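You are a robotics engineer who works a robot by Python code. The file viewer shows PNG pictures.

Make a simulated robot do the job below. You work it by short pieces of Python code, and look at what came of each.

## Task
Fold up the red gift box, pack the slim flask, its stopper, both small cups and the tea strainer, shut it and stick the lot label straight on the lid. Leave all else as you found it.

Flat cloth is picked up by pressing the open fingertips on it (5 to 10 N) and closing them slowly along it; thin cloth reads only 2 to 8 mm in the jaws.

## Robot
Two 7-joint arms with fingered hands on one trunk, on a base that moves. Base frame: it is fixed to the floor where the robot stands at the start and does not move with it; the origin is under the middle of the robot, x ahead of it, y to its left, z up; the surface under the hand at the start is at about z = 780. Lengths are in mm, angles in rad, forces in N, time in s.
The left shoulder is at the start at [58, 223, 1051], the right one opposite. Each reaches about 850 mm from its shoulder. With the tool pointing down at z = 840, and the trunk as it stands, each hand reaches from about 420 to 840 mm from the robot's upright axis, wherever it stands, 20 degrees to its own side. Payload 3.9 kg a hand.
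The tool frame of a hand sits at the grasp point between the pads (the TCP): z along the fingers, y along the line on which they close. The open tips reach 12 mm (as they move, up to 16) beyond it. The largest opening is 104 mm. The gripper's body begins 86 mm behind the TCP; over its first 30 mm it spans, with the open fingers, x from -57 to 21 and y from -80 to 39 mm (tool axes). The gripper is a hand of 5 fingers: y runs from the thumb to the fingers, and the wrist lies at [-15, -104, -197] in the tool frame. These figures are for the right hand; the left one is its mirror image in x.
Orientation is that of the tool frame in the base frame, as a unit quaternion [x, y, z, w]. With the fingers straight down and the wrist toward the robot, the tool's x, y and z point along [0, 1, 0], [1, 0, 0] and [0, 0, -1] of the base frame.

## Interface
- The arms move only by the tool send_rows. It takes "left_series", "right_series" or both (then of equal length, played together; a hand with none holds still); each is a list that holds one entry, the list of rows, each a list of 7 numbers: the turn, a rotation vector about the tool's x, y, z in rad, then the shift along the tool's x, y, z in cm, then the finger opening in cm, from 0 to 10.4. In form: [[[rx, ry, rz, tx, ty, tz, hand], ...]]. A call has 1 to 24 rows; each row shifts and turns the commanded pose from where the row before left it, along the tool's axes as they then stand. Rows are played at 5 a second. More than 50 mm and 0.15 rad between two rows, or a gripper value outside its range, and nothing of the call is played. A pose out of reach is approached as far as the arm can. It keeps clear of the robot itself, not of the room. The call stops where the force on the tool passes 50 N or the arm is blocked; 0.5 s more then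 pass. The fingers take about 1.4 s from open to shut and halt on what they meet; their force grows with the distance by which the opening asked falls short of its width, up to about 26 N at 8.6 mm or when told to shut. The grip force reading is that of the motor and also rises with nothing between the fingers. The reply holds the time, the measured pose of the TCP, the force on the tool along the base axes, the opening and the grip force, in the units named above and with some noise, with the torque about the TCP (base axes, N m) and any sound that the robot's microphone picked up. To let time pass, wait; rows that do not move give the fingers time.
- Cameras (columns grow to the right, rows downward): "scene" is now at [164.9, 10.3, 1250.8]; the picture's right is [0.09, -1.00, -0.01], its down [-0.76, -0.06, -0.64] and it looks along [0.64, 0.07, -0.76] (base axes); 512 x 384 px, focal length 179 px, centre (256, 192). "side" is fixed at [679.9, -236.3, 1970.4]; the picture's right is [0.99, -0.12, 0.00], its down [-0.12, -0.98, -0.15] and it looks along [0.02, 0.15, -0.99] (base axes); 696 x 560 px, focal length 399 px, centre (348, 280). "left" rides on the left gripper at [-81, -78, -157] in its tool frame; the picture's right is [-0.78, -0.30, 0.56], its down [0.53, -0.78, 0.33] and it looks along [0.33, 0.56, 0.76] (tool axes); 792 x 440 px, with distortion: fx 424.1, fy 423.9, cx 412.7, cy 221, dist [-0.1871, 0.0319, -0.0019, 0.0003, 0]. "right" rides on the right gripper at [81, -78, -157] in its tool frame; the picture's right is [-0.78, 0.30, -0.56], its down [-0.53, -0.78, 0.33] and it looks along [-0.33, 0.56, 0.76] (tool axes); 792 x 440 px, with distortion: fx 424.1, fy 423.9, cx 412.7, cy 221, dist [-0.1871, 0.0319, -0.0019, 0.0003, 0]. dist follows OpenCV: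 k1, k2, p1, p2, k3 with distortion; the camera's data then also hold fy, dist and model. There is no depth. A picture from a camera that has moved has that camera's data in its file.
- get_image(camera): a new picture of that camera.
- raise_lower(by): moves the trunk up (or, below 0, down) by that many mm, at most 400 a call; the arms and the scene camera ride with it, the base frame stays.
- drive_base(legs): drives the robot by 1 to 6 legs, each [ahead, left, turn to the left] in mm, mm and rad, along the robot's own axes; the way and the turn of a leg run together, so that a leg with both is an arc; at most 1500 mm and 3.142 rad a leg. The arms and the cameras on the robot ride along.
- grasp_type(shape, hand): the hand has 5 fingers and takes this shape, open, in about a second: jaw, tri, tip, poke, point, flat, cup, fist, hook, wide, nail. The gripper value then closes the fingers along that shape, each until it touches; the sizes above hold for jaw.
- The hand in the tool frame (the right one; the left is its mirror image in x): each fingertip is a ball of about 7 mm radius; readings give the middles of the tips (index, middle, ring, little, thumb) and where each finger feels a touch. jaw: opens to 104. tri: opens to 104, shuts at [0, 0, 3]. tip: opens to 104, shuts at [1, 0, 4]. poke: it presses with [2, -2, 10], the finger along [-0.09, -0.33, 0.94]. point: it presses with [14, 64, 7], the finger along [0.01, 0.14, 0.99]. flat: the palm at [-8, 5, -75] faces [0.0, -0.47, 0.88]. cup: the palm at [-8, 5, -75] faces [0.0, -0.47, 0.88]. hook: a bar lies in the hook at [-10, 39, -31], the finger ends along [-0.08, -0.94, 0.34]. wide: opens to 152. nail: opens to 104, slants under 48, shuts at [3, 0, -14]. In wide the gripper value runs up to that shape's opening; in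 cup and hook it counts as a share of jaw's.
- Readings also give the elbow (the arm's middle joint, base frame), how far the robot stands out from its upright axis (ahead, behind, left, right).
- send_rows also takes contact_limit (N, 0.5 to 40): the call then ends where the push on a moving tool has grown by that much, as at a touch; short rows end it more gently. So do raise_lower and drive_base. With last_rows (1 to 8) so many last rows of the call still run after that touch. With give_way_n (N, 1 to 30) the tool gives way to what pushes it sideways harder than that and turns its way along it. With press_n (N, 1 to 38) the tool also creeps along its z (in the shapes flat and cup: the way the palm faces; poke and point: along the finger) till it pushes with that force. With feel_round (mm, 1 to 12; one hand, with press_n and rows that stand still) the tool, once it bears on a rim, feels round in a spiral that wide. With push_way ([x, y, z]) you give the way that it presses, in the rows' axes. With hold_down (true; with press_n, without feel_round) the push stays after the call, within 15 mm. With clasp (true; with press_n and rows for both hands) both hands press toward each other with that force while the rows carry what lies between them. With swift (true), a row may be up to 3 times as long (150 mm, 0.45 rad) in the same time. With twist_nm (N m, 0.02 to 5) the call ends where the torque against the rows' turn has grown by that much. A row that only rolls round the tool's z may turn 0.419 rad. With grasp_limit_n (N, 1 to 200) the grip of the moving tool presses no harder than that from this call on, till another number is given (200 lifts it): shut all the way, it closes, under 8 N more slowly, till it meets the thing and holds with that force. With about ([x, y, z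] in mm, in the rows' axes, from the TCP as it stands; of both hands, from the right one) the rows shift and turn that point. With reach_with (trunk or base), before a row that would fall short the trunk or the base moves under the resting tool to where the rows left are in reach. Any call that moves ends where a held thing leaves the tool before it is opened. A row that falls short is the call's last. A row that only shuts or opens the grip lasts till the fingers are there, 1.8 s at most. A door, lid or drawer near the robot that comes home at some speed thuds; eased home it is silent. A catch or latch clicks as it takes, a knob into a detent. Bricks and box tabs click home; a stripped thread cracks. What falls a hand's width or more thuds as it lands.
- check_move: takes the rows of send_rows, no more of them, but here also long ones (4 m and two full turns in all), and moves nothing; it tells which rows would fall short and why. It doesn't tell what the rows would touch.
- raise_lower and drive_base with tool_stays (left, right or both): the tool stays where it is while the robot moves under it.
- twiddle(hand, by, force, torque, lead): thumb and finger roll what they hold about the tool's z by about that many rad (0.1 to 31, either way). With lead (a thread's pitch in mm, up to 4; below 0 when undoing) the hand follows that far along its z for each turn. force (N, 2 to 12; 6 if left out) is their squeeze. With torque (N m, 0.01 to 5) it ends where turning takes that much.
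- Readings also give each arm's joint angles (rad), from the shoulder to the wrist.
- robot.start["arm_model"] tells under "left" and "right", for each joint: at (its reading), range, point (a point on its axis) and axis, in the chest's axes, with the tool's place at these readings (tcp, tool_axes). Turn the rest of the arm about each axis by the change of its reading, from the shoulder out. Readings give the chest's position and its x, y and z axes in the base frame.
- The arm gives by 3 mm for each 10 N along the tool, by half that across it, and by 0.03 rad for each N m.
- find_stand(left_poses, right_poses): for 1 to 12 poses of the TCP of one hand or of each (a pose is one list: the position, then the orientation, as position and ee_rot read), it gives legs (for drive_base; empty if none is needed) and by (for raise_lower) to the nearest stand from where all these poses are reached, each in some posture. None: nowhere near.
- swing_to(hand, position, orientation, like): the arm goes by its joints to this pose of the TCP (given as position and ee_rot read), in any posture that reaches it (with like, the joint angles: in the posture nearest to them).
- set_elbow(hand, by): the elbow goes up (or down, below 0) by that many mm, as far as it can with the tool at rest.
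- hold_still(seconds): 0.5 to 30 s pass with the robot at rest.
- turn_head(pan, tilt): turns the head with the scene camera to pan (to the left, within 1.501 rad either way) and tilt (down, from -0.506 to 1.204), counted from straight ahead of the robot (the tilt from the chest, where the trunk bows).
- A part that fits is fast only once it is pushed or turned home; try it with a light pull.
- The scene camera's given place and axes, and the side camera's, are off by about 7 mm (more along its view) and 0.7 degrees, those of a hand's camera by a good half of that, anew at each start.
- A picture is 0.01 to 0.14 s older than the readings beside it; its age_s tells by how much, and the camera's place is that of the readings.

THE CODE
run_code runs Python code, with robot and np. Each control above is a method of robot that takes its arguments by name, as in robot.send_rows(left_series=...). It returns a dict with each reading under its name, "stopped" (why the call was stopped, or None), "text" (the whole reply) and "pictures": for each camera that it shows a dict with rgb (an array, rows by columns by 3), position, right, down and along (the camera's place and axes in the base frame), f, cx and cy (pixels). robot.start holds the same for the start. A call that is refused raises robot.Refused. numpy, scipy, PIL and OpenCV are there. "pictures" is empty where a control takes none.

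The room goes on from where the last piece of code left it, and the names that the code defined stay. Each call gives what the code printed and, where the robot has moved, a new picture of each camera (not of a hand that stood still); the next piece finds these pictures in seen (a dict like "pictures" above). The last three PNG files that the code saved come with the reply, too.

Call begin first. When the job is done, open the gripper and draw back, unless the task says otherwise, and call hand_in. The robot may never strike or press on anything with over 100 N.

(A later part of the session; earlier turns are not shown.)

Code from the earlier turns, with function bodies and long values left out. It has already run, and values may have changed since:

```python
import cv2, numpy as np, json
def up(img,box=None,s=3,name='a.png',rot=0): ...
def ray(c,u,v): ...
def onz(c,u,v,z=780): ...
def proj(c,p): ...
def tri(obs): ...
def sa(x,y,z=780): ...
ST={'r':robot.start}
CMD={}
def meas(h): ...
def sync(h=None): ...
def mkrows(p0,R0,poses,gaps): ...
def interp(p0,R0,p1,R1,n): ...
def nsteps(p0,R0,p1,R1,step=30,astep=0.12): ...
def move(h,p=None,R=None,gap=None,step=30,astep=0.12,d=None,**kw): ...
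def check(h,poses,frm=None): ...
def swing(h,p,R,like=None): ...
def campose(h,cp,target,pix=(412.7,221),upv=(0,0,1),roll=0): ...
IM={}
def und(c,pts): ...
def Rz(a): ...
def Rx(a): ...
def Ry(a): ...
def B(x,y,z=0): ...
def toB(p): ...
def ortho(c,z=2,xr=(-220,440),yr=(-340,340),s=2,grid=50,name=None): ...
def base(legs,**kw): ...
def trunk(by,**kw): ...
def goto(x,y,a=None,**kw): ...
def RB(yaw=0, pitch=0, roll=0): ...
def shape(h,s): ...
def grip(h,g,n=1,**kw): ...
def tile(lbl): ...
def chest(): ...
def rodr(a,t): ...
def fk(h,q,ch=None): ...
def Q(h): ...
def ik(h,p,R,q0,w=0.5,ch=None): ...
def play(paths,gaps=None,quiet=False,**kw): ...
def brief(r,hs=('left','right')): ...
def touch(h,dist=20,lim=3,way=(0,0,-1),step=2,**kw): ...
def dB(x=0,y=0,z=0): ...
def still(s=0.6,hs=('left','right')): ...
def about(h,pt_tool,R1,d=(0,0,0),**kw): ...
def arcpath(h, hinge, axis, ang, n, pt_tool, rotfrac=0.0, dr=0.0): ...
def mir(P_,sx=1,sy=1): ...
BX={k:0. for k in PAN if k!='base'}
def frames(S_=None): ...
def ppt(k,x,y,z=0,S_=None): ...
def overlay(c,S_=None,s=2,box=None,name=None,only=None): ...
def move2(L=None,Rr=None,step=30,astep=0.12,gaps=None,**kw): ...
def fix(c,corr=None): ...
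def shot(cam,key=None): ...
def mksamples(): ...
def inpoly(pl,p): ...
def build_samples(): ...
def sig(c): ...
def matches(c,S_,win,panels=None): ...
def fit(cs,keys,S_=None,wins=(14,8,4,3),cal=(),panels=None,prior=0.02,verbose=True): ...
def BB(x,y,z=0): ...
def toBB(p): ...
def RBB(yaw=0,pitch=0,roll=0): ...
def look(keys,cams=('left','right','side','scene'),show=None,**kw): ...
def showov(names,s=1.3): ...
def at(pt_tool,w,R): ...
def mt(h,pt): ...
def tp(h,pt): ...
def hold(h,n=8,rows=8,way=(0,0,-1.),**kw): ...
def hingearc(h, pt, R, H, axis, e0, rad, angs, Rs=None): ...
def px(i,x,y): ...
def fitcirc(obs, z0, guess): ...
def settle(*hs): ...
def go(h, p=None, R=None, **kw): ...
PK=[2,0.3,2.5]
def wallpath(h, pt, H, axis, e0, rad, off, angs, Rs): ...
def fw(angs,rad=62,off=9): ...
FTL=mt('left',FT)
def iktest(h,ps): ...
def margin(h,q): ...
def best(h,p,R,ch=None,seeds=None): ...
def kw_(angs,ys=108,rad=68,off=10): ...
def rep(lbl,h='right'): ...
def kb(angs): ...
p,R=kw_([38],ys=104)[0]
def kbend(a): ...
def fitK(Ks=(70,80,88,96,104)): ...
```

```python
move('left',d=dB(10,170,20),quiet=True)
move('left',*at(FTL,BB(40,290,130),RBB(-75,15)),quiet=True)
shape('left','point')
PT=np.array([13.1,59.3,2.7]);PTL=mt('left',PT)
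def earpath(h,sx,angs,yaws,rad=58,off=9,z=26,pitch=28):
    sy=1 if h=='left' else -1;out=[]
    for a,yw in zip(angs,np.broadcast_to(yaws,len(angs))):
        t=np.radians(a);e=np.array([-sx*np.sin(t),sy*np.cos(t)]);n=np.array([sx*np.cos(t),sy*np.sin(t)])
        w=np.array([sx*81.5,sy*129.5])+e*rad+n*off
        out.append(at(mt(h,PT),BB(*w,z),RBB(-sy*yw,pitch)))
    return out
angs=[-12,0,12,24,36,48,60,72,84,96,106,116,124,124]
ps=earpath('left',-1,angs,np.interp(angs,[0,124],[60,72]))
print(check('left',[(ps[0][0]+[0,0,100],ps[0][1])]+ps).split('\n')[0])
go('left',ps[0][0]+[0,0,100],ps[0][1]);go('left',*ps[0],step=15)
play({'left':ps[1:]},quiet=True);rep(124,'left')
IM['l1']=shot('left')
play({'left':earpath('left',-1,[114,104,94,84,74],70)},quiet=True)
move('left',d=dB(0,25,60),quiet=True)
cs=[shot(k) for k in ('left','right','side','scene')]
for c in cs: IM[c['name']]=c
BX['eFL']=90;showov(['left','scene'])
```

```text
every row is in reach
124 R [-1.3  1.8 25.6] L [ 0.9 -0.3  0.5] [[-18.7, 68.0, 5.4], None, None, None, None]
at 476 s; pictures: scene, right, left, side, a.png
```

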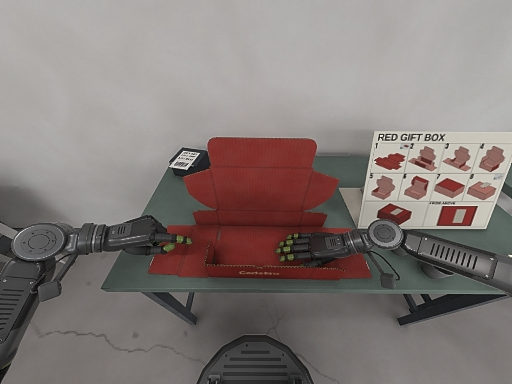

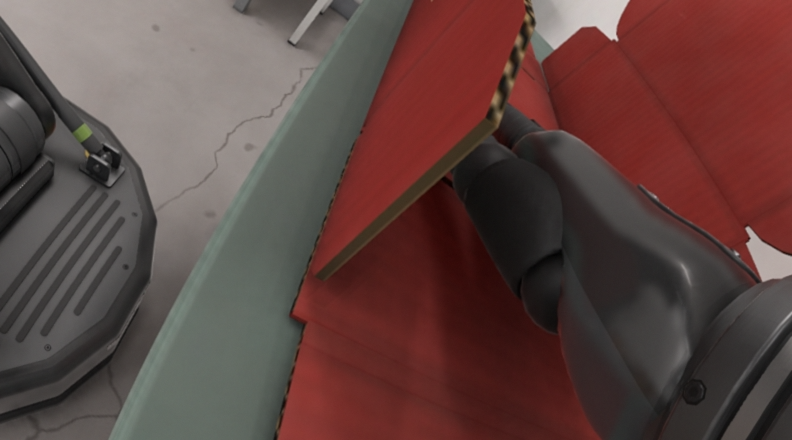

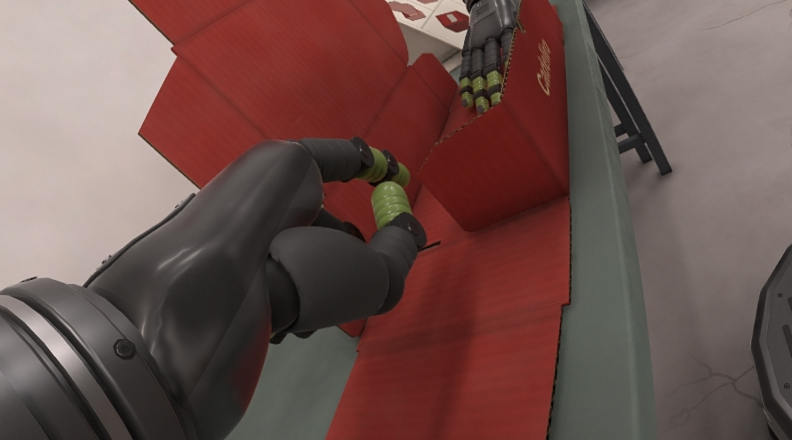

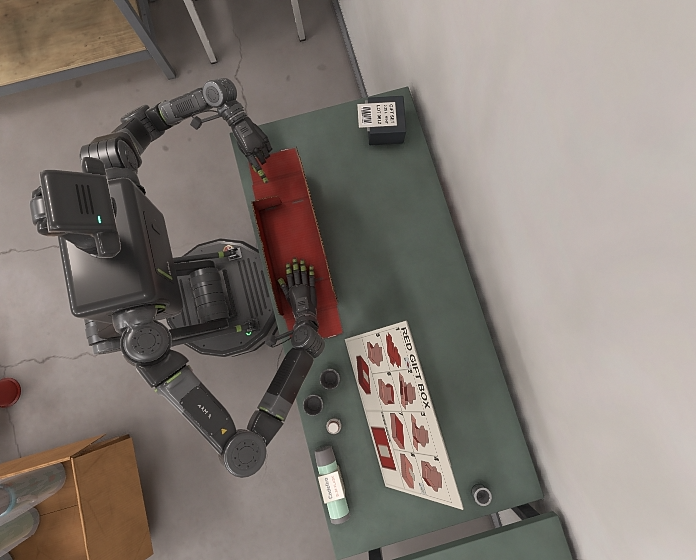

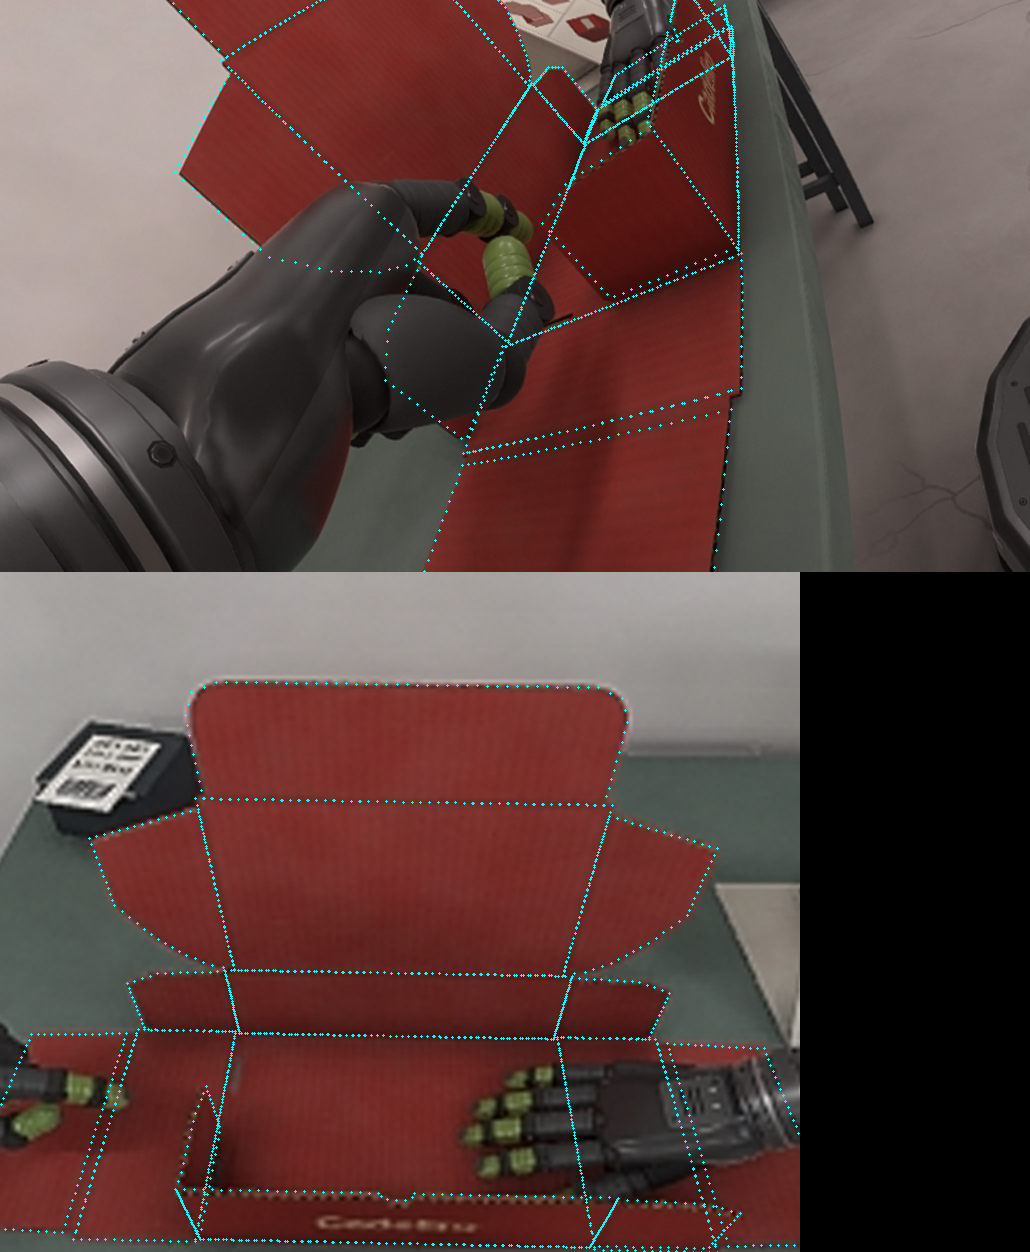

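```python
ps=earpath('left',-1,[74,86,98,110,120,129,129,118,106,94,84,74],72)
move('left',*ps[0],step=20,quiet=True);play({'left':ps[1:]},quiet=True)
move('left',d=dB(0,70,20),quiet=True)
angs=[-14,0,12,24,36,48,60,72,84,96,106,116,124,129,129]
ps=earpath('left',1,angs,np.interp(angs,[0,60,129],[82,74,72]))
pre=(ps[0][0]+dB(5,50,0),ps[0][1])
print(check('left',[pre]+ps).split('\n')[0])
move('left',pre[0]+dB(-60,0,10),pre[1],quiet=True);go('left',*pre);move('left',*ps[0],step=12,contact_limit=3,quiet=True)
play({'left':ps[1:]},quiet=True);rep(129,'left')
play({'left':earpath('left',1,[118,106,94,84,74],72)},quiet=True)
move('left',d=dB(-20,50,10),quiet=True)
go('left',*at(PTL,BB(-10,215,130),RBB(-70,10)))
BX.update(eFL=92,eKL=92);fitK((80,88,96));showov(['left','scene'])
```

```text
every row is in reach
129 R [-1.2  1.4 24.7] L [0.2 0.8 0.4] [[-9.9, 69.9, 4.5], None, None, None, None]
fit {'x': -100.9, 'y': 13.8, 'a': -1.0, 'K': 87.1, 'lid': 1.2} med 0.41 {'lid': 17, 'T': 62, 'SL': 44, 'iL': 98, 'dL': 70, 'tR': 6, 'iR': 54, 'base': 61, 'F': 80, 'K': 12, 'eKL': 22, 'tL': 4, 'eFR': 36, 'eKR': 27, 'SR': 27, 'eFL': 6, 'dR': 28} {}
at 499 s; pictures: scene, right, left, side, a.png
```

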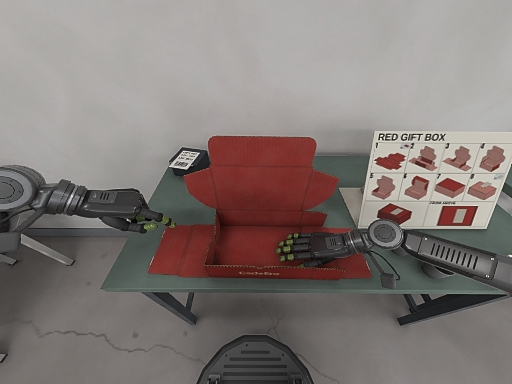

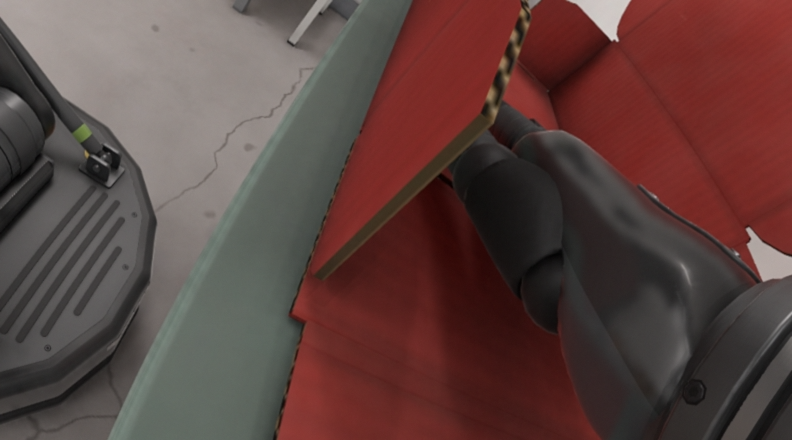

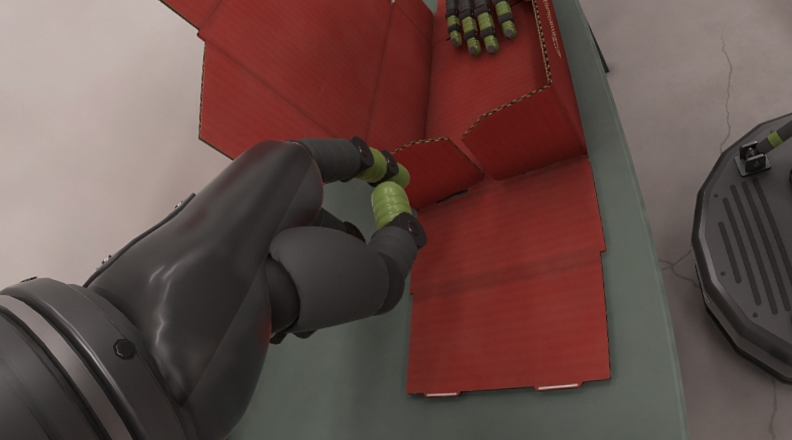

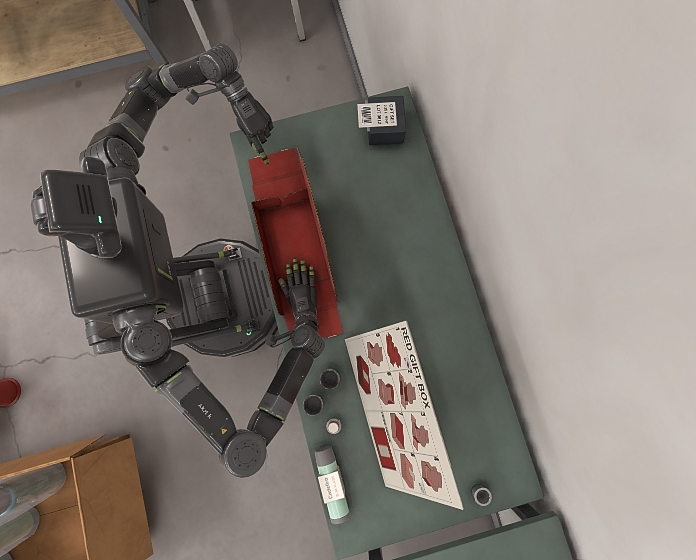

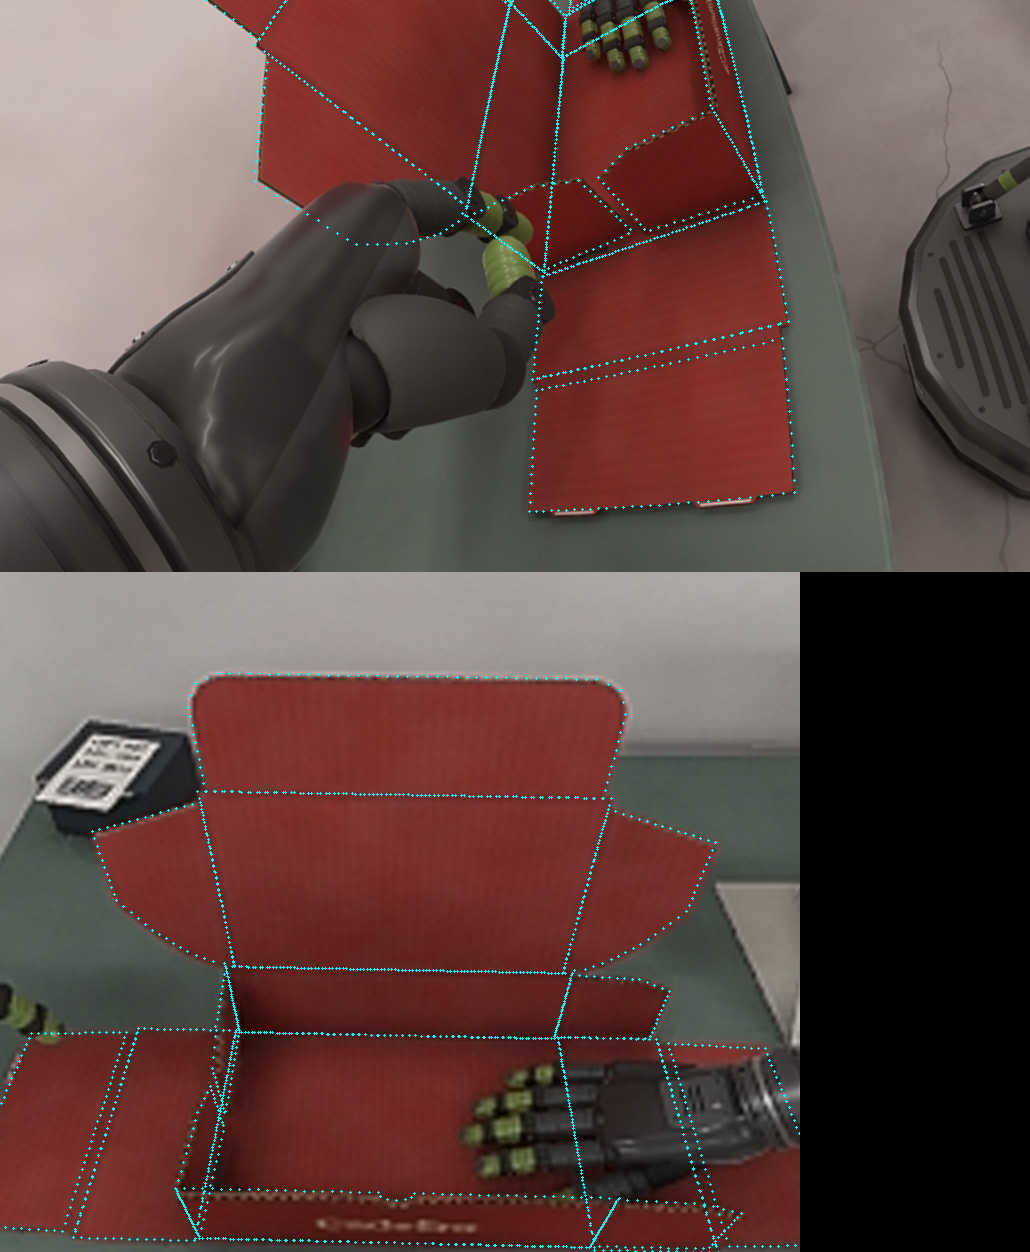

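```python
go('left',*at(PTL,BB(0,400,200),RBB(-60,10)))
sync('right');move('right',d=[0,0,20],step=5,quiet=True);move('right',d=dB(-5,0,110),step=15,quiet=True)
move('right',BB(-50,-110,170),RBB(45,0),quiet=True)
shape('right','jaw')
BX['F']=88
look(['x','y','a','K','lid'],wins=(12,6,3))
ps=[(BB(-82,30,140),RBB(0,-6)),(BB(-82.5,30,54),RBB(0,-1)),(BB(-72,180,58),RBB(0,-1)),(BB(-72,180,140),RBB(0,-5))]
print(check('right',ps).split('\n')[0])
iktest('right',ps)
```

```text
fit {'x': -100.6, 'y': 11.7, 'a': -0.9, 'K': 83.7, 'lid': 5.8} med 0.35 {'base': 75, 'F': 89, 'SL': 60, 'tL': 4, 'iL': 116, 'dL': 53, 'T': 64, 'eFL': 4, 'eFR': 31, 'eKR': 19, 'SR': 22, 'tR': 4, 'iR': 65, 'K': 11, 'lid': 11, 'eKL': 13, 'dR': 16} {}
every row is in reach
right [ 2.   0.2 -1.6  2.3  1.4 -1.7  2.1] 0.0 elbow [-144. -245.  386.] wrist [-266.   29.  347.]
right [ 1.9  0.1 -1.8  2.3  1.  -1.7  2.3] 0.0 elbow [-130. -217.  337.] wrist [-284.   30.  253.]
right [ 1.8 -0.3 -1.7  1.8  1.1 -1.7  2.1] 0.0 elbow [-148.  -89.  325.] wrist [-271.  179.  257.]
right [ 1.9 -0.2 -1.5  1.8  1.3 -1.7  2. ] 0.0 elbow [-150. -104.  361.] wrist [-257.  179.  346.]
at 510 s; pictures: scene, right, left, side
```

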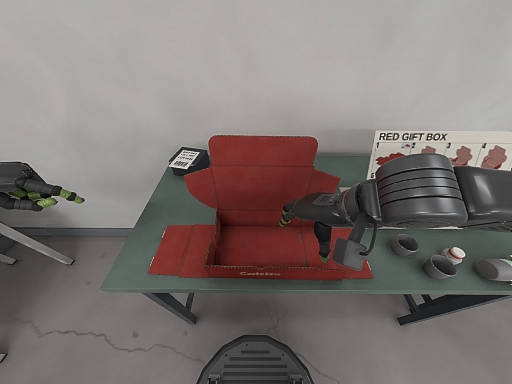

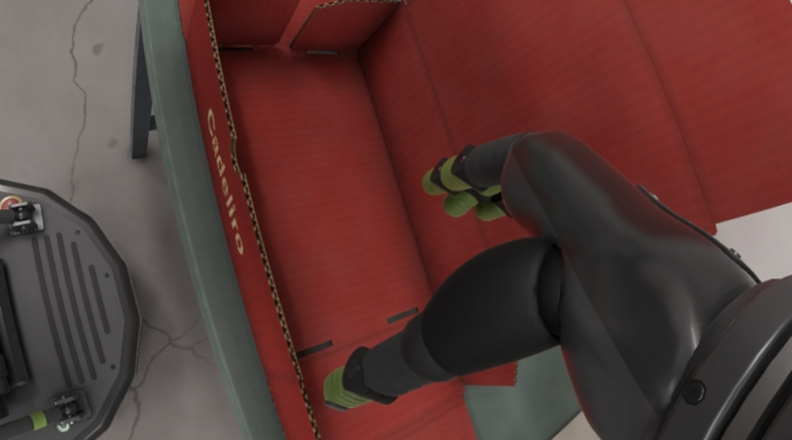

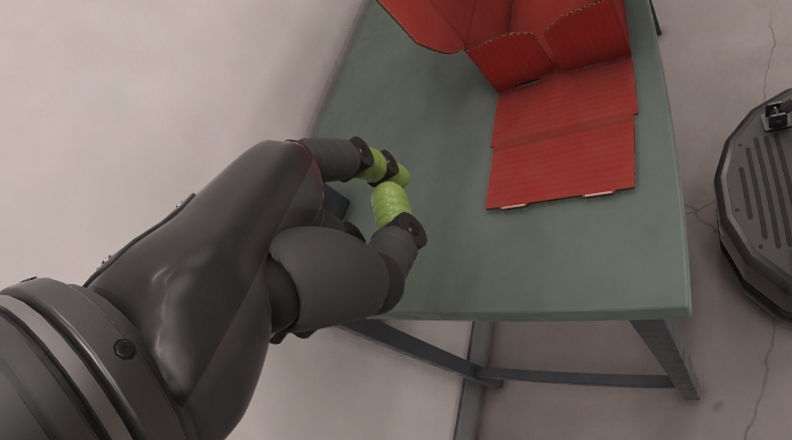

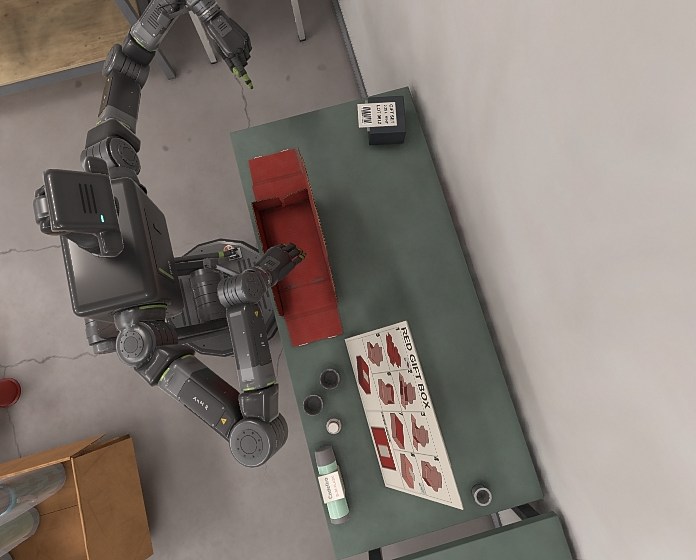

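```python
BX.update(K=87,lid=1)
go('right',*ps[0],gap=4.5)
move('right',*ps[1],step=12,contact_limit=4,quiet=True)
grip('right',0,1,grasp_limit_n=14,quiet=True);grip('right',0,1)
move('right',d=[0,0,3],quiet=True)
move('right',CMD['right'][0]+dB(10,145,0),RBB(2,-1),step=7)
move('right',d=[0,0,-4],quiet=True)
grip('right',4,4,quiet=True)
move('right',d=[0,0,85],step=15,quiet=True)
move('right',B(-110,20,190),RB(40,0),quiet=True)
look(['x','y','a','K'],S_={**BX,'x':BX['x']+10,'y':BX['y']+143},wins=(30,14,6,3),show=['right','left']);
```

```text
t=520.0 stopped=None
 right: pB=[-181.4   41.8   55.6] err=[ 1.2 -1.2  1.6] FB=[ 0.2 -0.7 -0.1] gap=0.1 g=13.8 q=[ 1.8  0.1 -1.8  2.3  1.  -1.7  2.2]
  | right_touch: [[6.0, 1.1, 3.9], [-10.3, 1.7, 3.6], [-27.1, -1.5, 0.4], -, [-0.7, -1.1, 2.5]]
t=525.8 stopped=None
 right: pB=[-172.   188.7   57.3] err=[0.6 0.8 0.3] FB=[ 0.3 -1.6  0.3] gap=0.1 g=13.8 q=[ 1.7 -0.2 -1.7  1.8  1.  -1.8  2. ]
  | right_touch: [[7.0, 4.2, 3.7], [-8.9, -0.4, 3.8], [-26.4, -2.8, -1.5], -, [-0.6, -1.2, 2.6]]
fit {'x': -94.0, 'y': 143.0, 'a': -11.4, 'K': 85.9} med 0.39 {'lid': 31, 'T': 86, 'SL': 54, 'tL': 7, 'iL': 98, 'dL': 60, 'base': 68, 'F': 103, 'K': 13, 'eFL': 14, 'eKL': 20, 'eFR': 24, 'eKR': 28, 'SR': 13, 'tR': 3, 'iR': 57, 'dR': 18} {}
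at 532 s; pictures: scene, right, side, a.png
```

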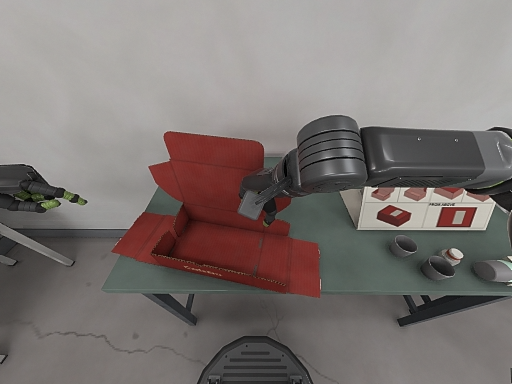

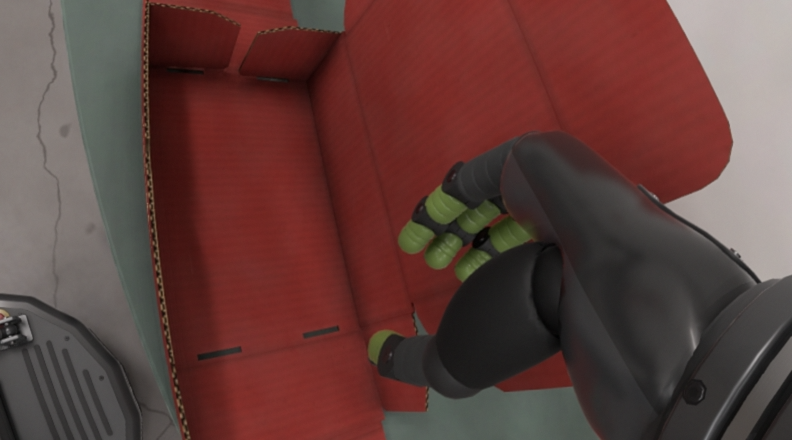

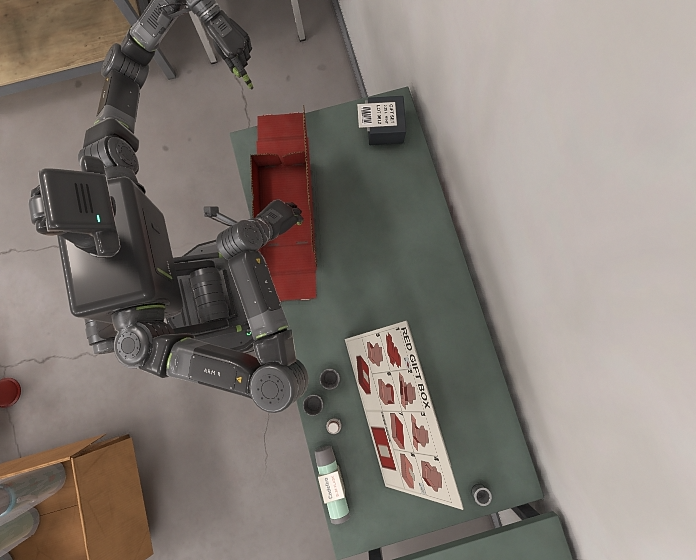

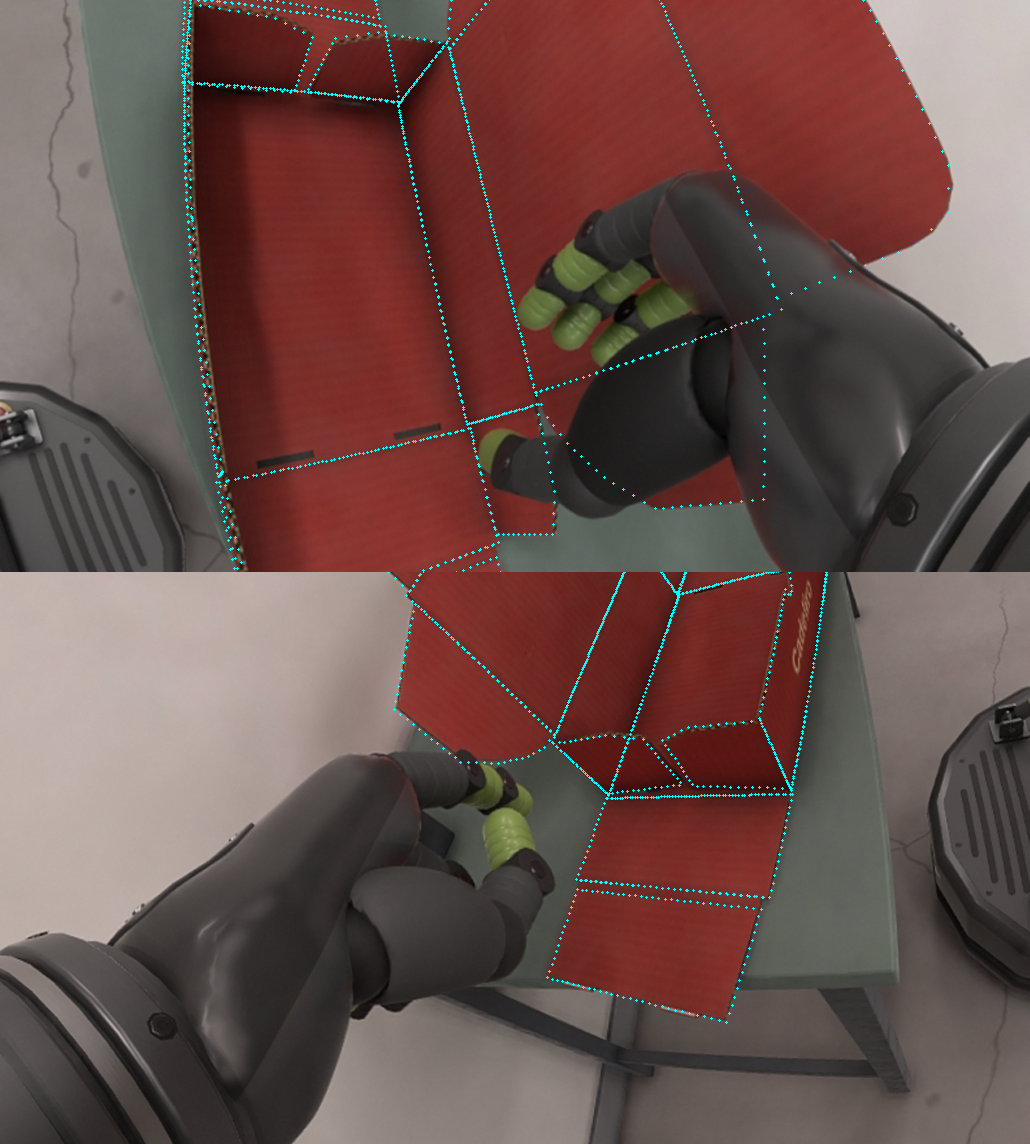

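```python
go('left',*at(PTL,B(-100,330,220),RB(-50,10)))
move('right',B(-130,-120,200),RB(40,0),quiet=True)
shape('right','poke')
t=B(-560,130);goto(t[0],t[1])
r=robot.turn_head(pan=0.8,tilt=0.6);ST['r']=r
c=shot('scene');up(c['rgb'],None,2,'b.png')
r=robot.turn_head(pan=0,tilt=0.65);ST['r']=r
S=shot('side')
print('sink legs',toB(onz(S,213,62,0)),toB(onz(S,303,39,0)))
w=BB(-92,-270,0);print(toB(w))
R=RB(25,0)
print(check('right',[at(PK,w+[0,0,70],R),at(PK,w+[0,0,9],R),at(PK,w+dB(80,0,9),R)]).split('\n')[0])
```

```text
t=539.8 stopped=None
 left: pB=[-183.1  491.7  214.1] err=[0. 0. 0.] FB=[ 0.1 -0.2  0.2] gap=0.2 g=0.0 q=[ 0.3  1.2  0.5  2.   1.8 -1.6 -0.4]
 right: pB=[-184.6  -14.1  200.2] err=[0. 0. 0.] FB=[-0.  -0.3 -0.1] gap=0.2 g=0.1 q=[ 1.9  1.1 -1.3  2.4  1.5 -1.3  0.7]
[68.6, 124.0, 0.153] [432.0, 417.0, 600.0, 569.0]
sink legs [-327.19 1332.31 -780.  ] [ 180.68 1333.44 -780.  ]
[-237.5  -103.53    0.  ]
right hand would fall short: row 1, 2, 3 (row 1: joint 4 at its end (1 is at the shoulder); short by 100.0 mm and 0.157 rad; another posture of the arm reaches the last pose; with reach_with the robot looks for a place from which the rows are in reach)
at 543 s; pictures: scene, right, left, side, b.png
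```

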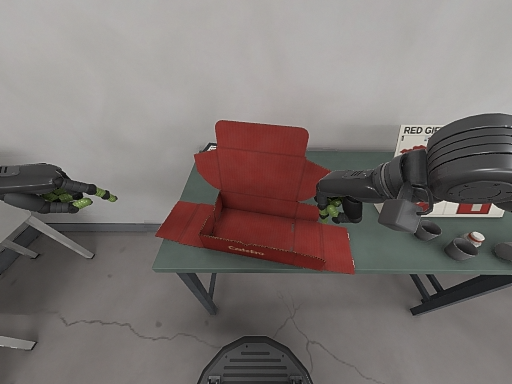

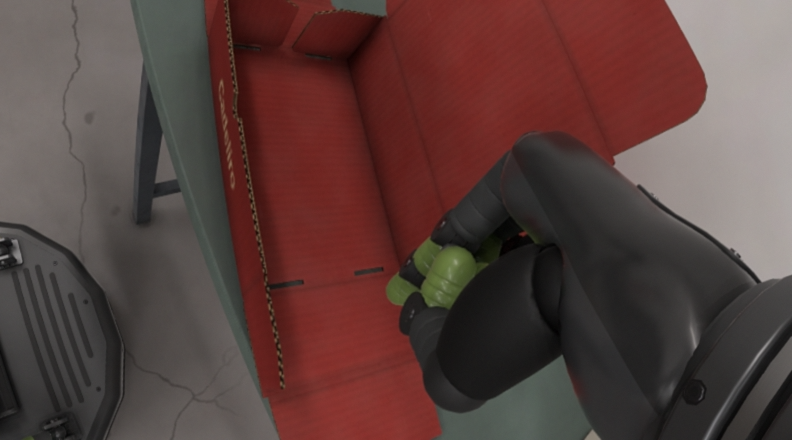

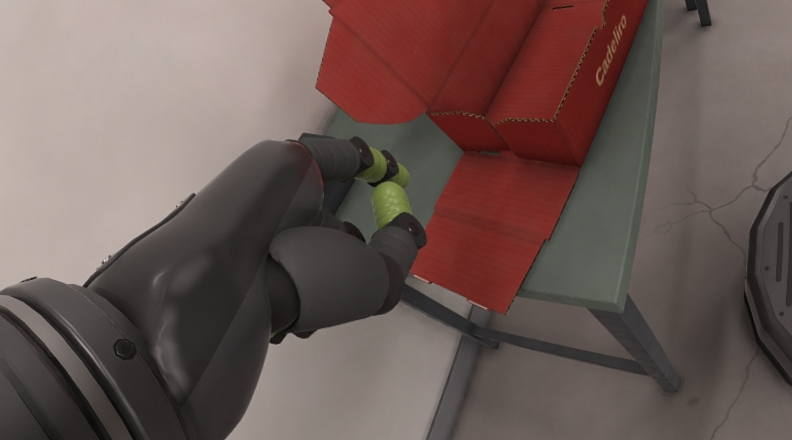

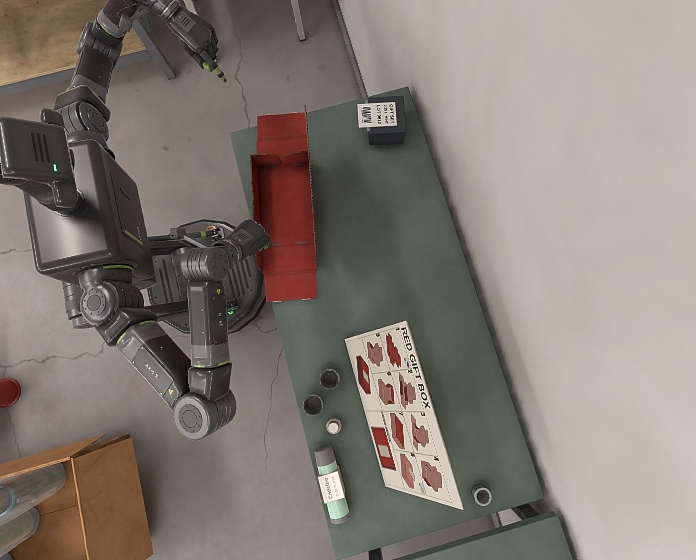

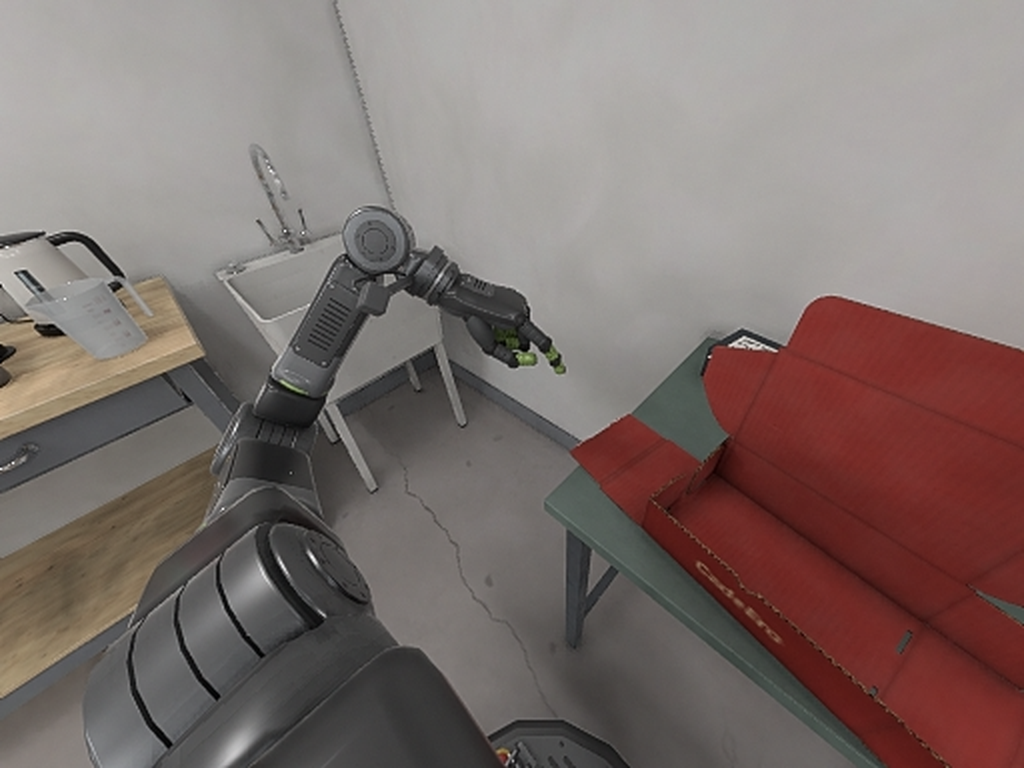

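```python
R=RB(85,18)
ps=[at(PK,w+[0,0,70],R),at(PK,w+[0,0,8.5],R),at(PK,w+dB(75,0,8.5),R)]
t=check('right',ps).split('\n')[0];print(t)
if t.startswith('every'):
    go('right',*at(PK,w+dB(0,-40,160),R));go('right',*ps[0]);go('right',*ps[1],step=15)
    move('right',*ps[2],step=5,contact_limit=6)
    look(['x','y','a','K'],S_={**BX,'x':BX['x']+14,'a':-2},wins=(40,20,8,3));
```

```text
every row is in reach
t=554.2 stopped=None
 right: pB=[-159.2 -105.2    9.8] err=[ 1.4 -0.5 -1. ] FB=[-0.4 -0.6  0.8] gap=0.2 g=0.1 q=[ 1.3  1.3 -1.6  1.8  2.4 -0.9 -1.4]
  | right_touch: [[-1.4, -0.3, 9.5], -, -, -, -]
fit {'x': -70.8, 'y': 140.0, 'a': -1.6, 'K': 84.6} med 0.31 {'base': 70, 'lid': 8, 'T': 73, 'SL': 49, 'tL': 5, 'iL': 105, 'dL': 73, 'F': 102, 'K': 9, 'eFL': 19, 'eKL': 25, 'eFR': 39, 'SR': 30, 'iR': 54, 'dR': 33, 'eKR': 22, 'tR': 3} {}
at 554 s; pictures: scene, right, side
```

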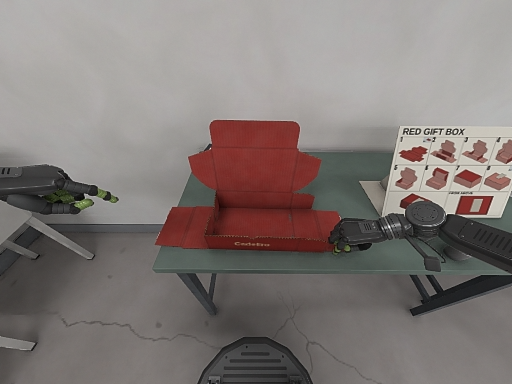

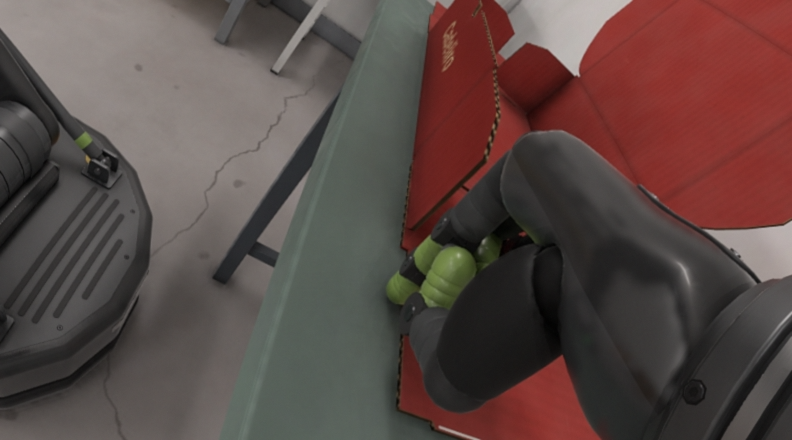

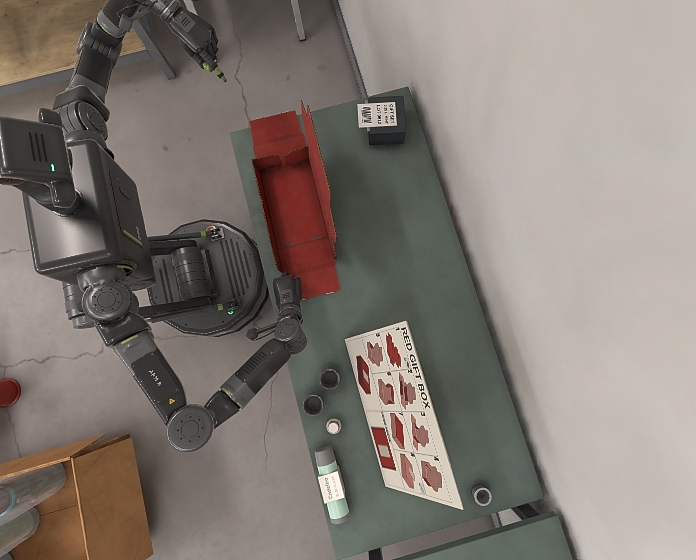

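```python
move('right',d=dB(-10,-20,40),step=15,quiet=True);move('right',d=dB(0,-30,90),quiet=True)
shape('right','point');shape('left','poke')
R=RBB(-55,0);PKL=mt('left',PK)
go('left',*at(PKL,BB(-12,30,150),R));go('left',*at(PKL,BB(-12,30,20),R),step=15)
touch('left',14,2,step=1.5,quiet=True);hold('left',14)
angs=[-12,0,12,24,36,48,60,72,84,96,106,116,124,129,129]
ps=earpath('right',-1,angs,np.interp(angs,[0,124],[60,72]))
t=check('right',[(ps[0][0]+[0,0,100],ps[0][1])]+ps).split('\n')[0];print(t)
```

```text
t=569.8 stopped=stopped in row 8 (left hand): the force on the tool changed by as much as was asked; the commanded pose now lies on the row's line, as far along as the tool got
 left: pB=[-79.4 172.9  13.5] err=[0. 0. 0.] FB=[0.7 0.2 0.2] gap=0.2 g=0.0 q=[ 1.   0.5 -0.9  1.9  1.  -1.3  0. ]
  | stopped in row 8 (left hand): the force on the tool changed by as much as was asked; the commanded pose now lies on the row's line, as far along as the tool got
t=572.0 stopped=None
 left: pB=[-79.  170.8  12.3] err=[0. 0. 0.] FB=[ 0.5  0.  13.4] gap=0.2 g=0.0 q=[ 1.   0.5 -0.9  1.9  1.  -1.3  0. ]
  | left_touch: [[-6.0, 2.5, 10.0], -, -, -, -]
every row is in reach
at 572 s; pictures: scene, right, left, side
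```

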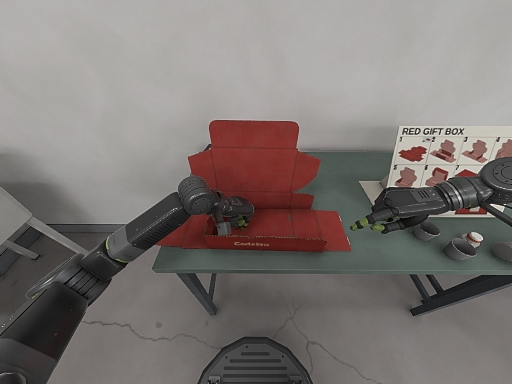

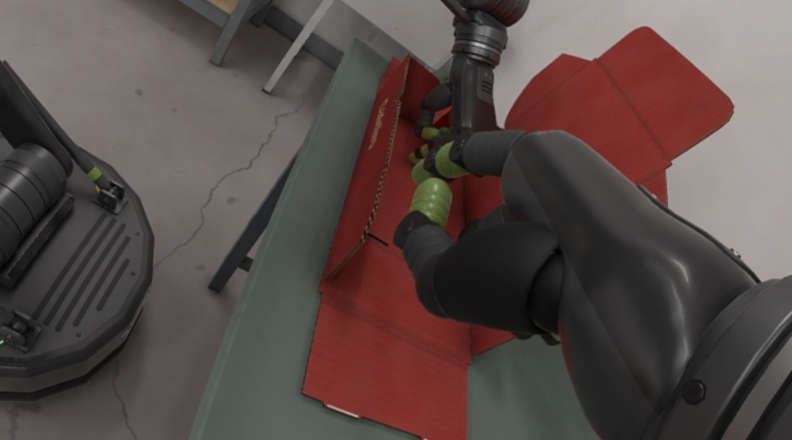

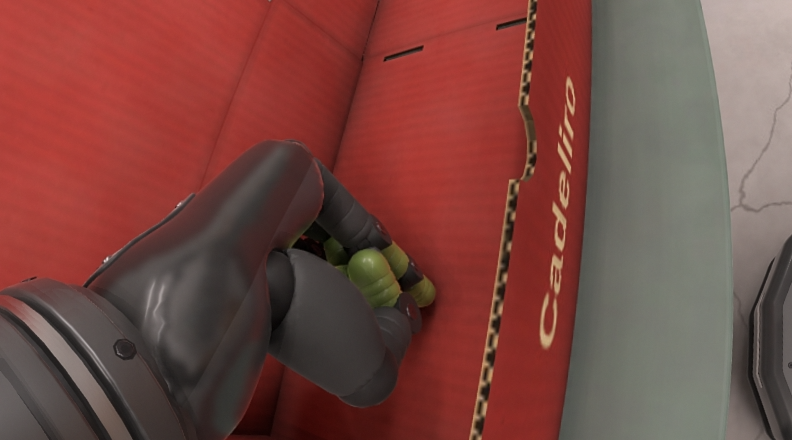

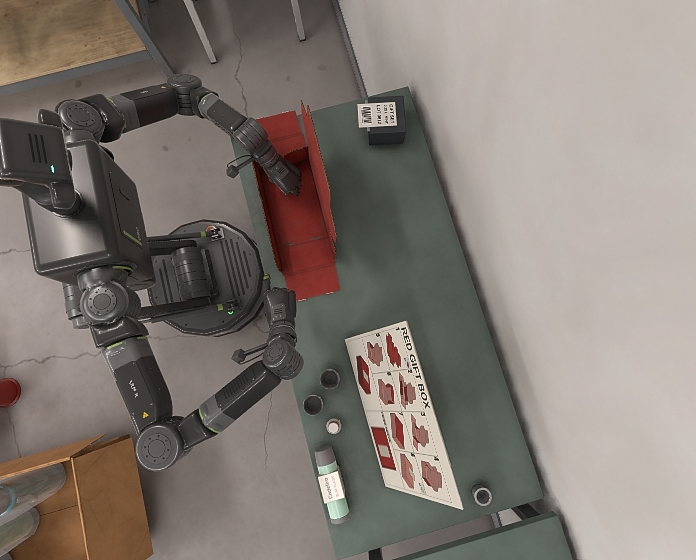

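```python
look(['x','y','a','K'],wins=(8,4,3))
ps=earpath('right',-1,angs,np.interp(angs,[0,124],[60,72]))
go('right',ps[0][0]+[0,0,100],ps[0][1]);go('right',*ps[0],step=15)
play({'right':ps[1:]},quiet=True);rep(129)
play({'right':earpath('right',-1,[118,106,94,84,74],72)},quiet=True)
move('right',d=dB(0,-70,20),quiet=True)
angs2=[-18,-8,0,12,24,36,48,60,72,84,96,106,116,124,129,129]
ps=earpath('right',1,angs2,np.interp(angs2,[0,60,129],[80,74,72]))
pre=(ps[0][0]+dB(3,-50,0),ps[0][1])
t=check('right',[pre]+ps).split('\n')[0];print(t)
pw=pre[0]+pre[1]@[-15,-104,-197];print('wrist',toB(pw))
if t.startswith('every'):
    move('right',pre[0]+dB(-60,0,10),pre[1],quiet=True);go('right',*pre);move('right',*ps[0],step=12,contact_limit=3,quiet=True)
    play({'right':ps[1:]},quiet=True);rep(129)
    play({'right':earpath('right',1,[118,106,94,84,74],72)},quiet=True)
    move('right',d=dB(-20,-50,10),quiet=True)
    go('right',*at(PT,BB(-10,-215,130),RBB(70,10)))
    BX.update(eFR=92,eKR=92);look(['x','y','a','K'],wins=(8,4,3));showov(['right','scene'])
```

```text
fit {'x': -71.5, 'y': 139.9, 'a': -1.3, 'K': 84.7} med 0.46 {'F': 113, 'base': 74, 'lid': 6, 'T': 121, 'eFL': 9, 'eKL': 1, 'SL': 23, 'tL': 2, 'iL': 38, 'dL': 53, 'eFR': 42, 'eKR': 31, 'SR': 31, 'tR': 6, 'iR': 108, 'dR': 35} {}
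129 R [ 0.4 -1.  -0.5] L [-3.5  1.7 14.3] [[17.6, 68.4, 5.9], None, None, None, None]
every row is in reach
wrist [  15.98 -333.29  125.66]
129 R [-0.2 -1.3 -0.1] L [ 3.7 -3.7 15.1] [[9.2, 70.3, 4.9], None, None, None, None]
fit {'x': -75.7, 'y': 144.1, 'a': -2.7, 'K': 85.6} med 0.29 {'base': 61, 'F': 103, 'lid': 25, 'T': 73, 'eFR': 12, 'SR': 55, 'tR': 6, 'iR': 111, 'dR': 56, 'iL': 29, 'dL': 28, 'eKR': 11, 'K': 7, 'eFL': 1, 'SL': 11, 'tL': 1} {}
at 601 s; pictures: scene, right, left, side, a.png
```

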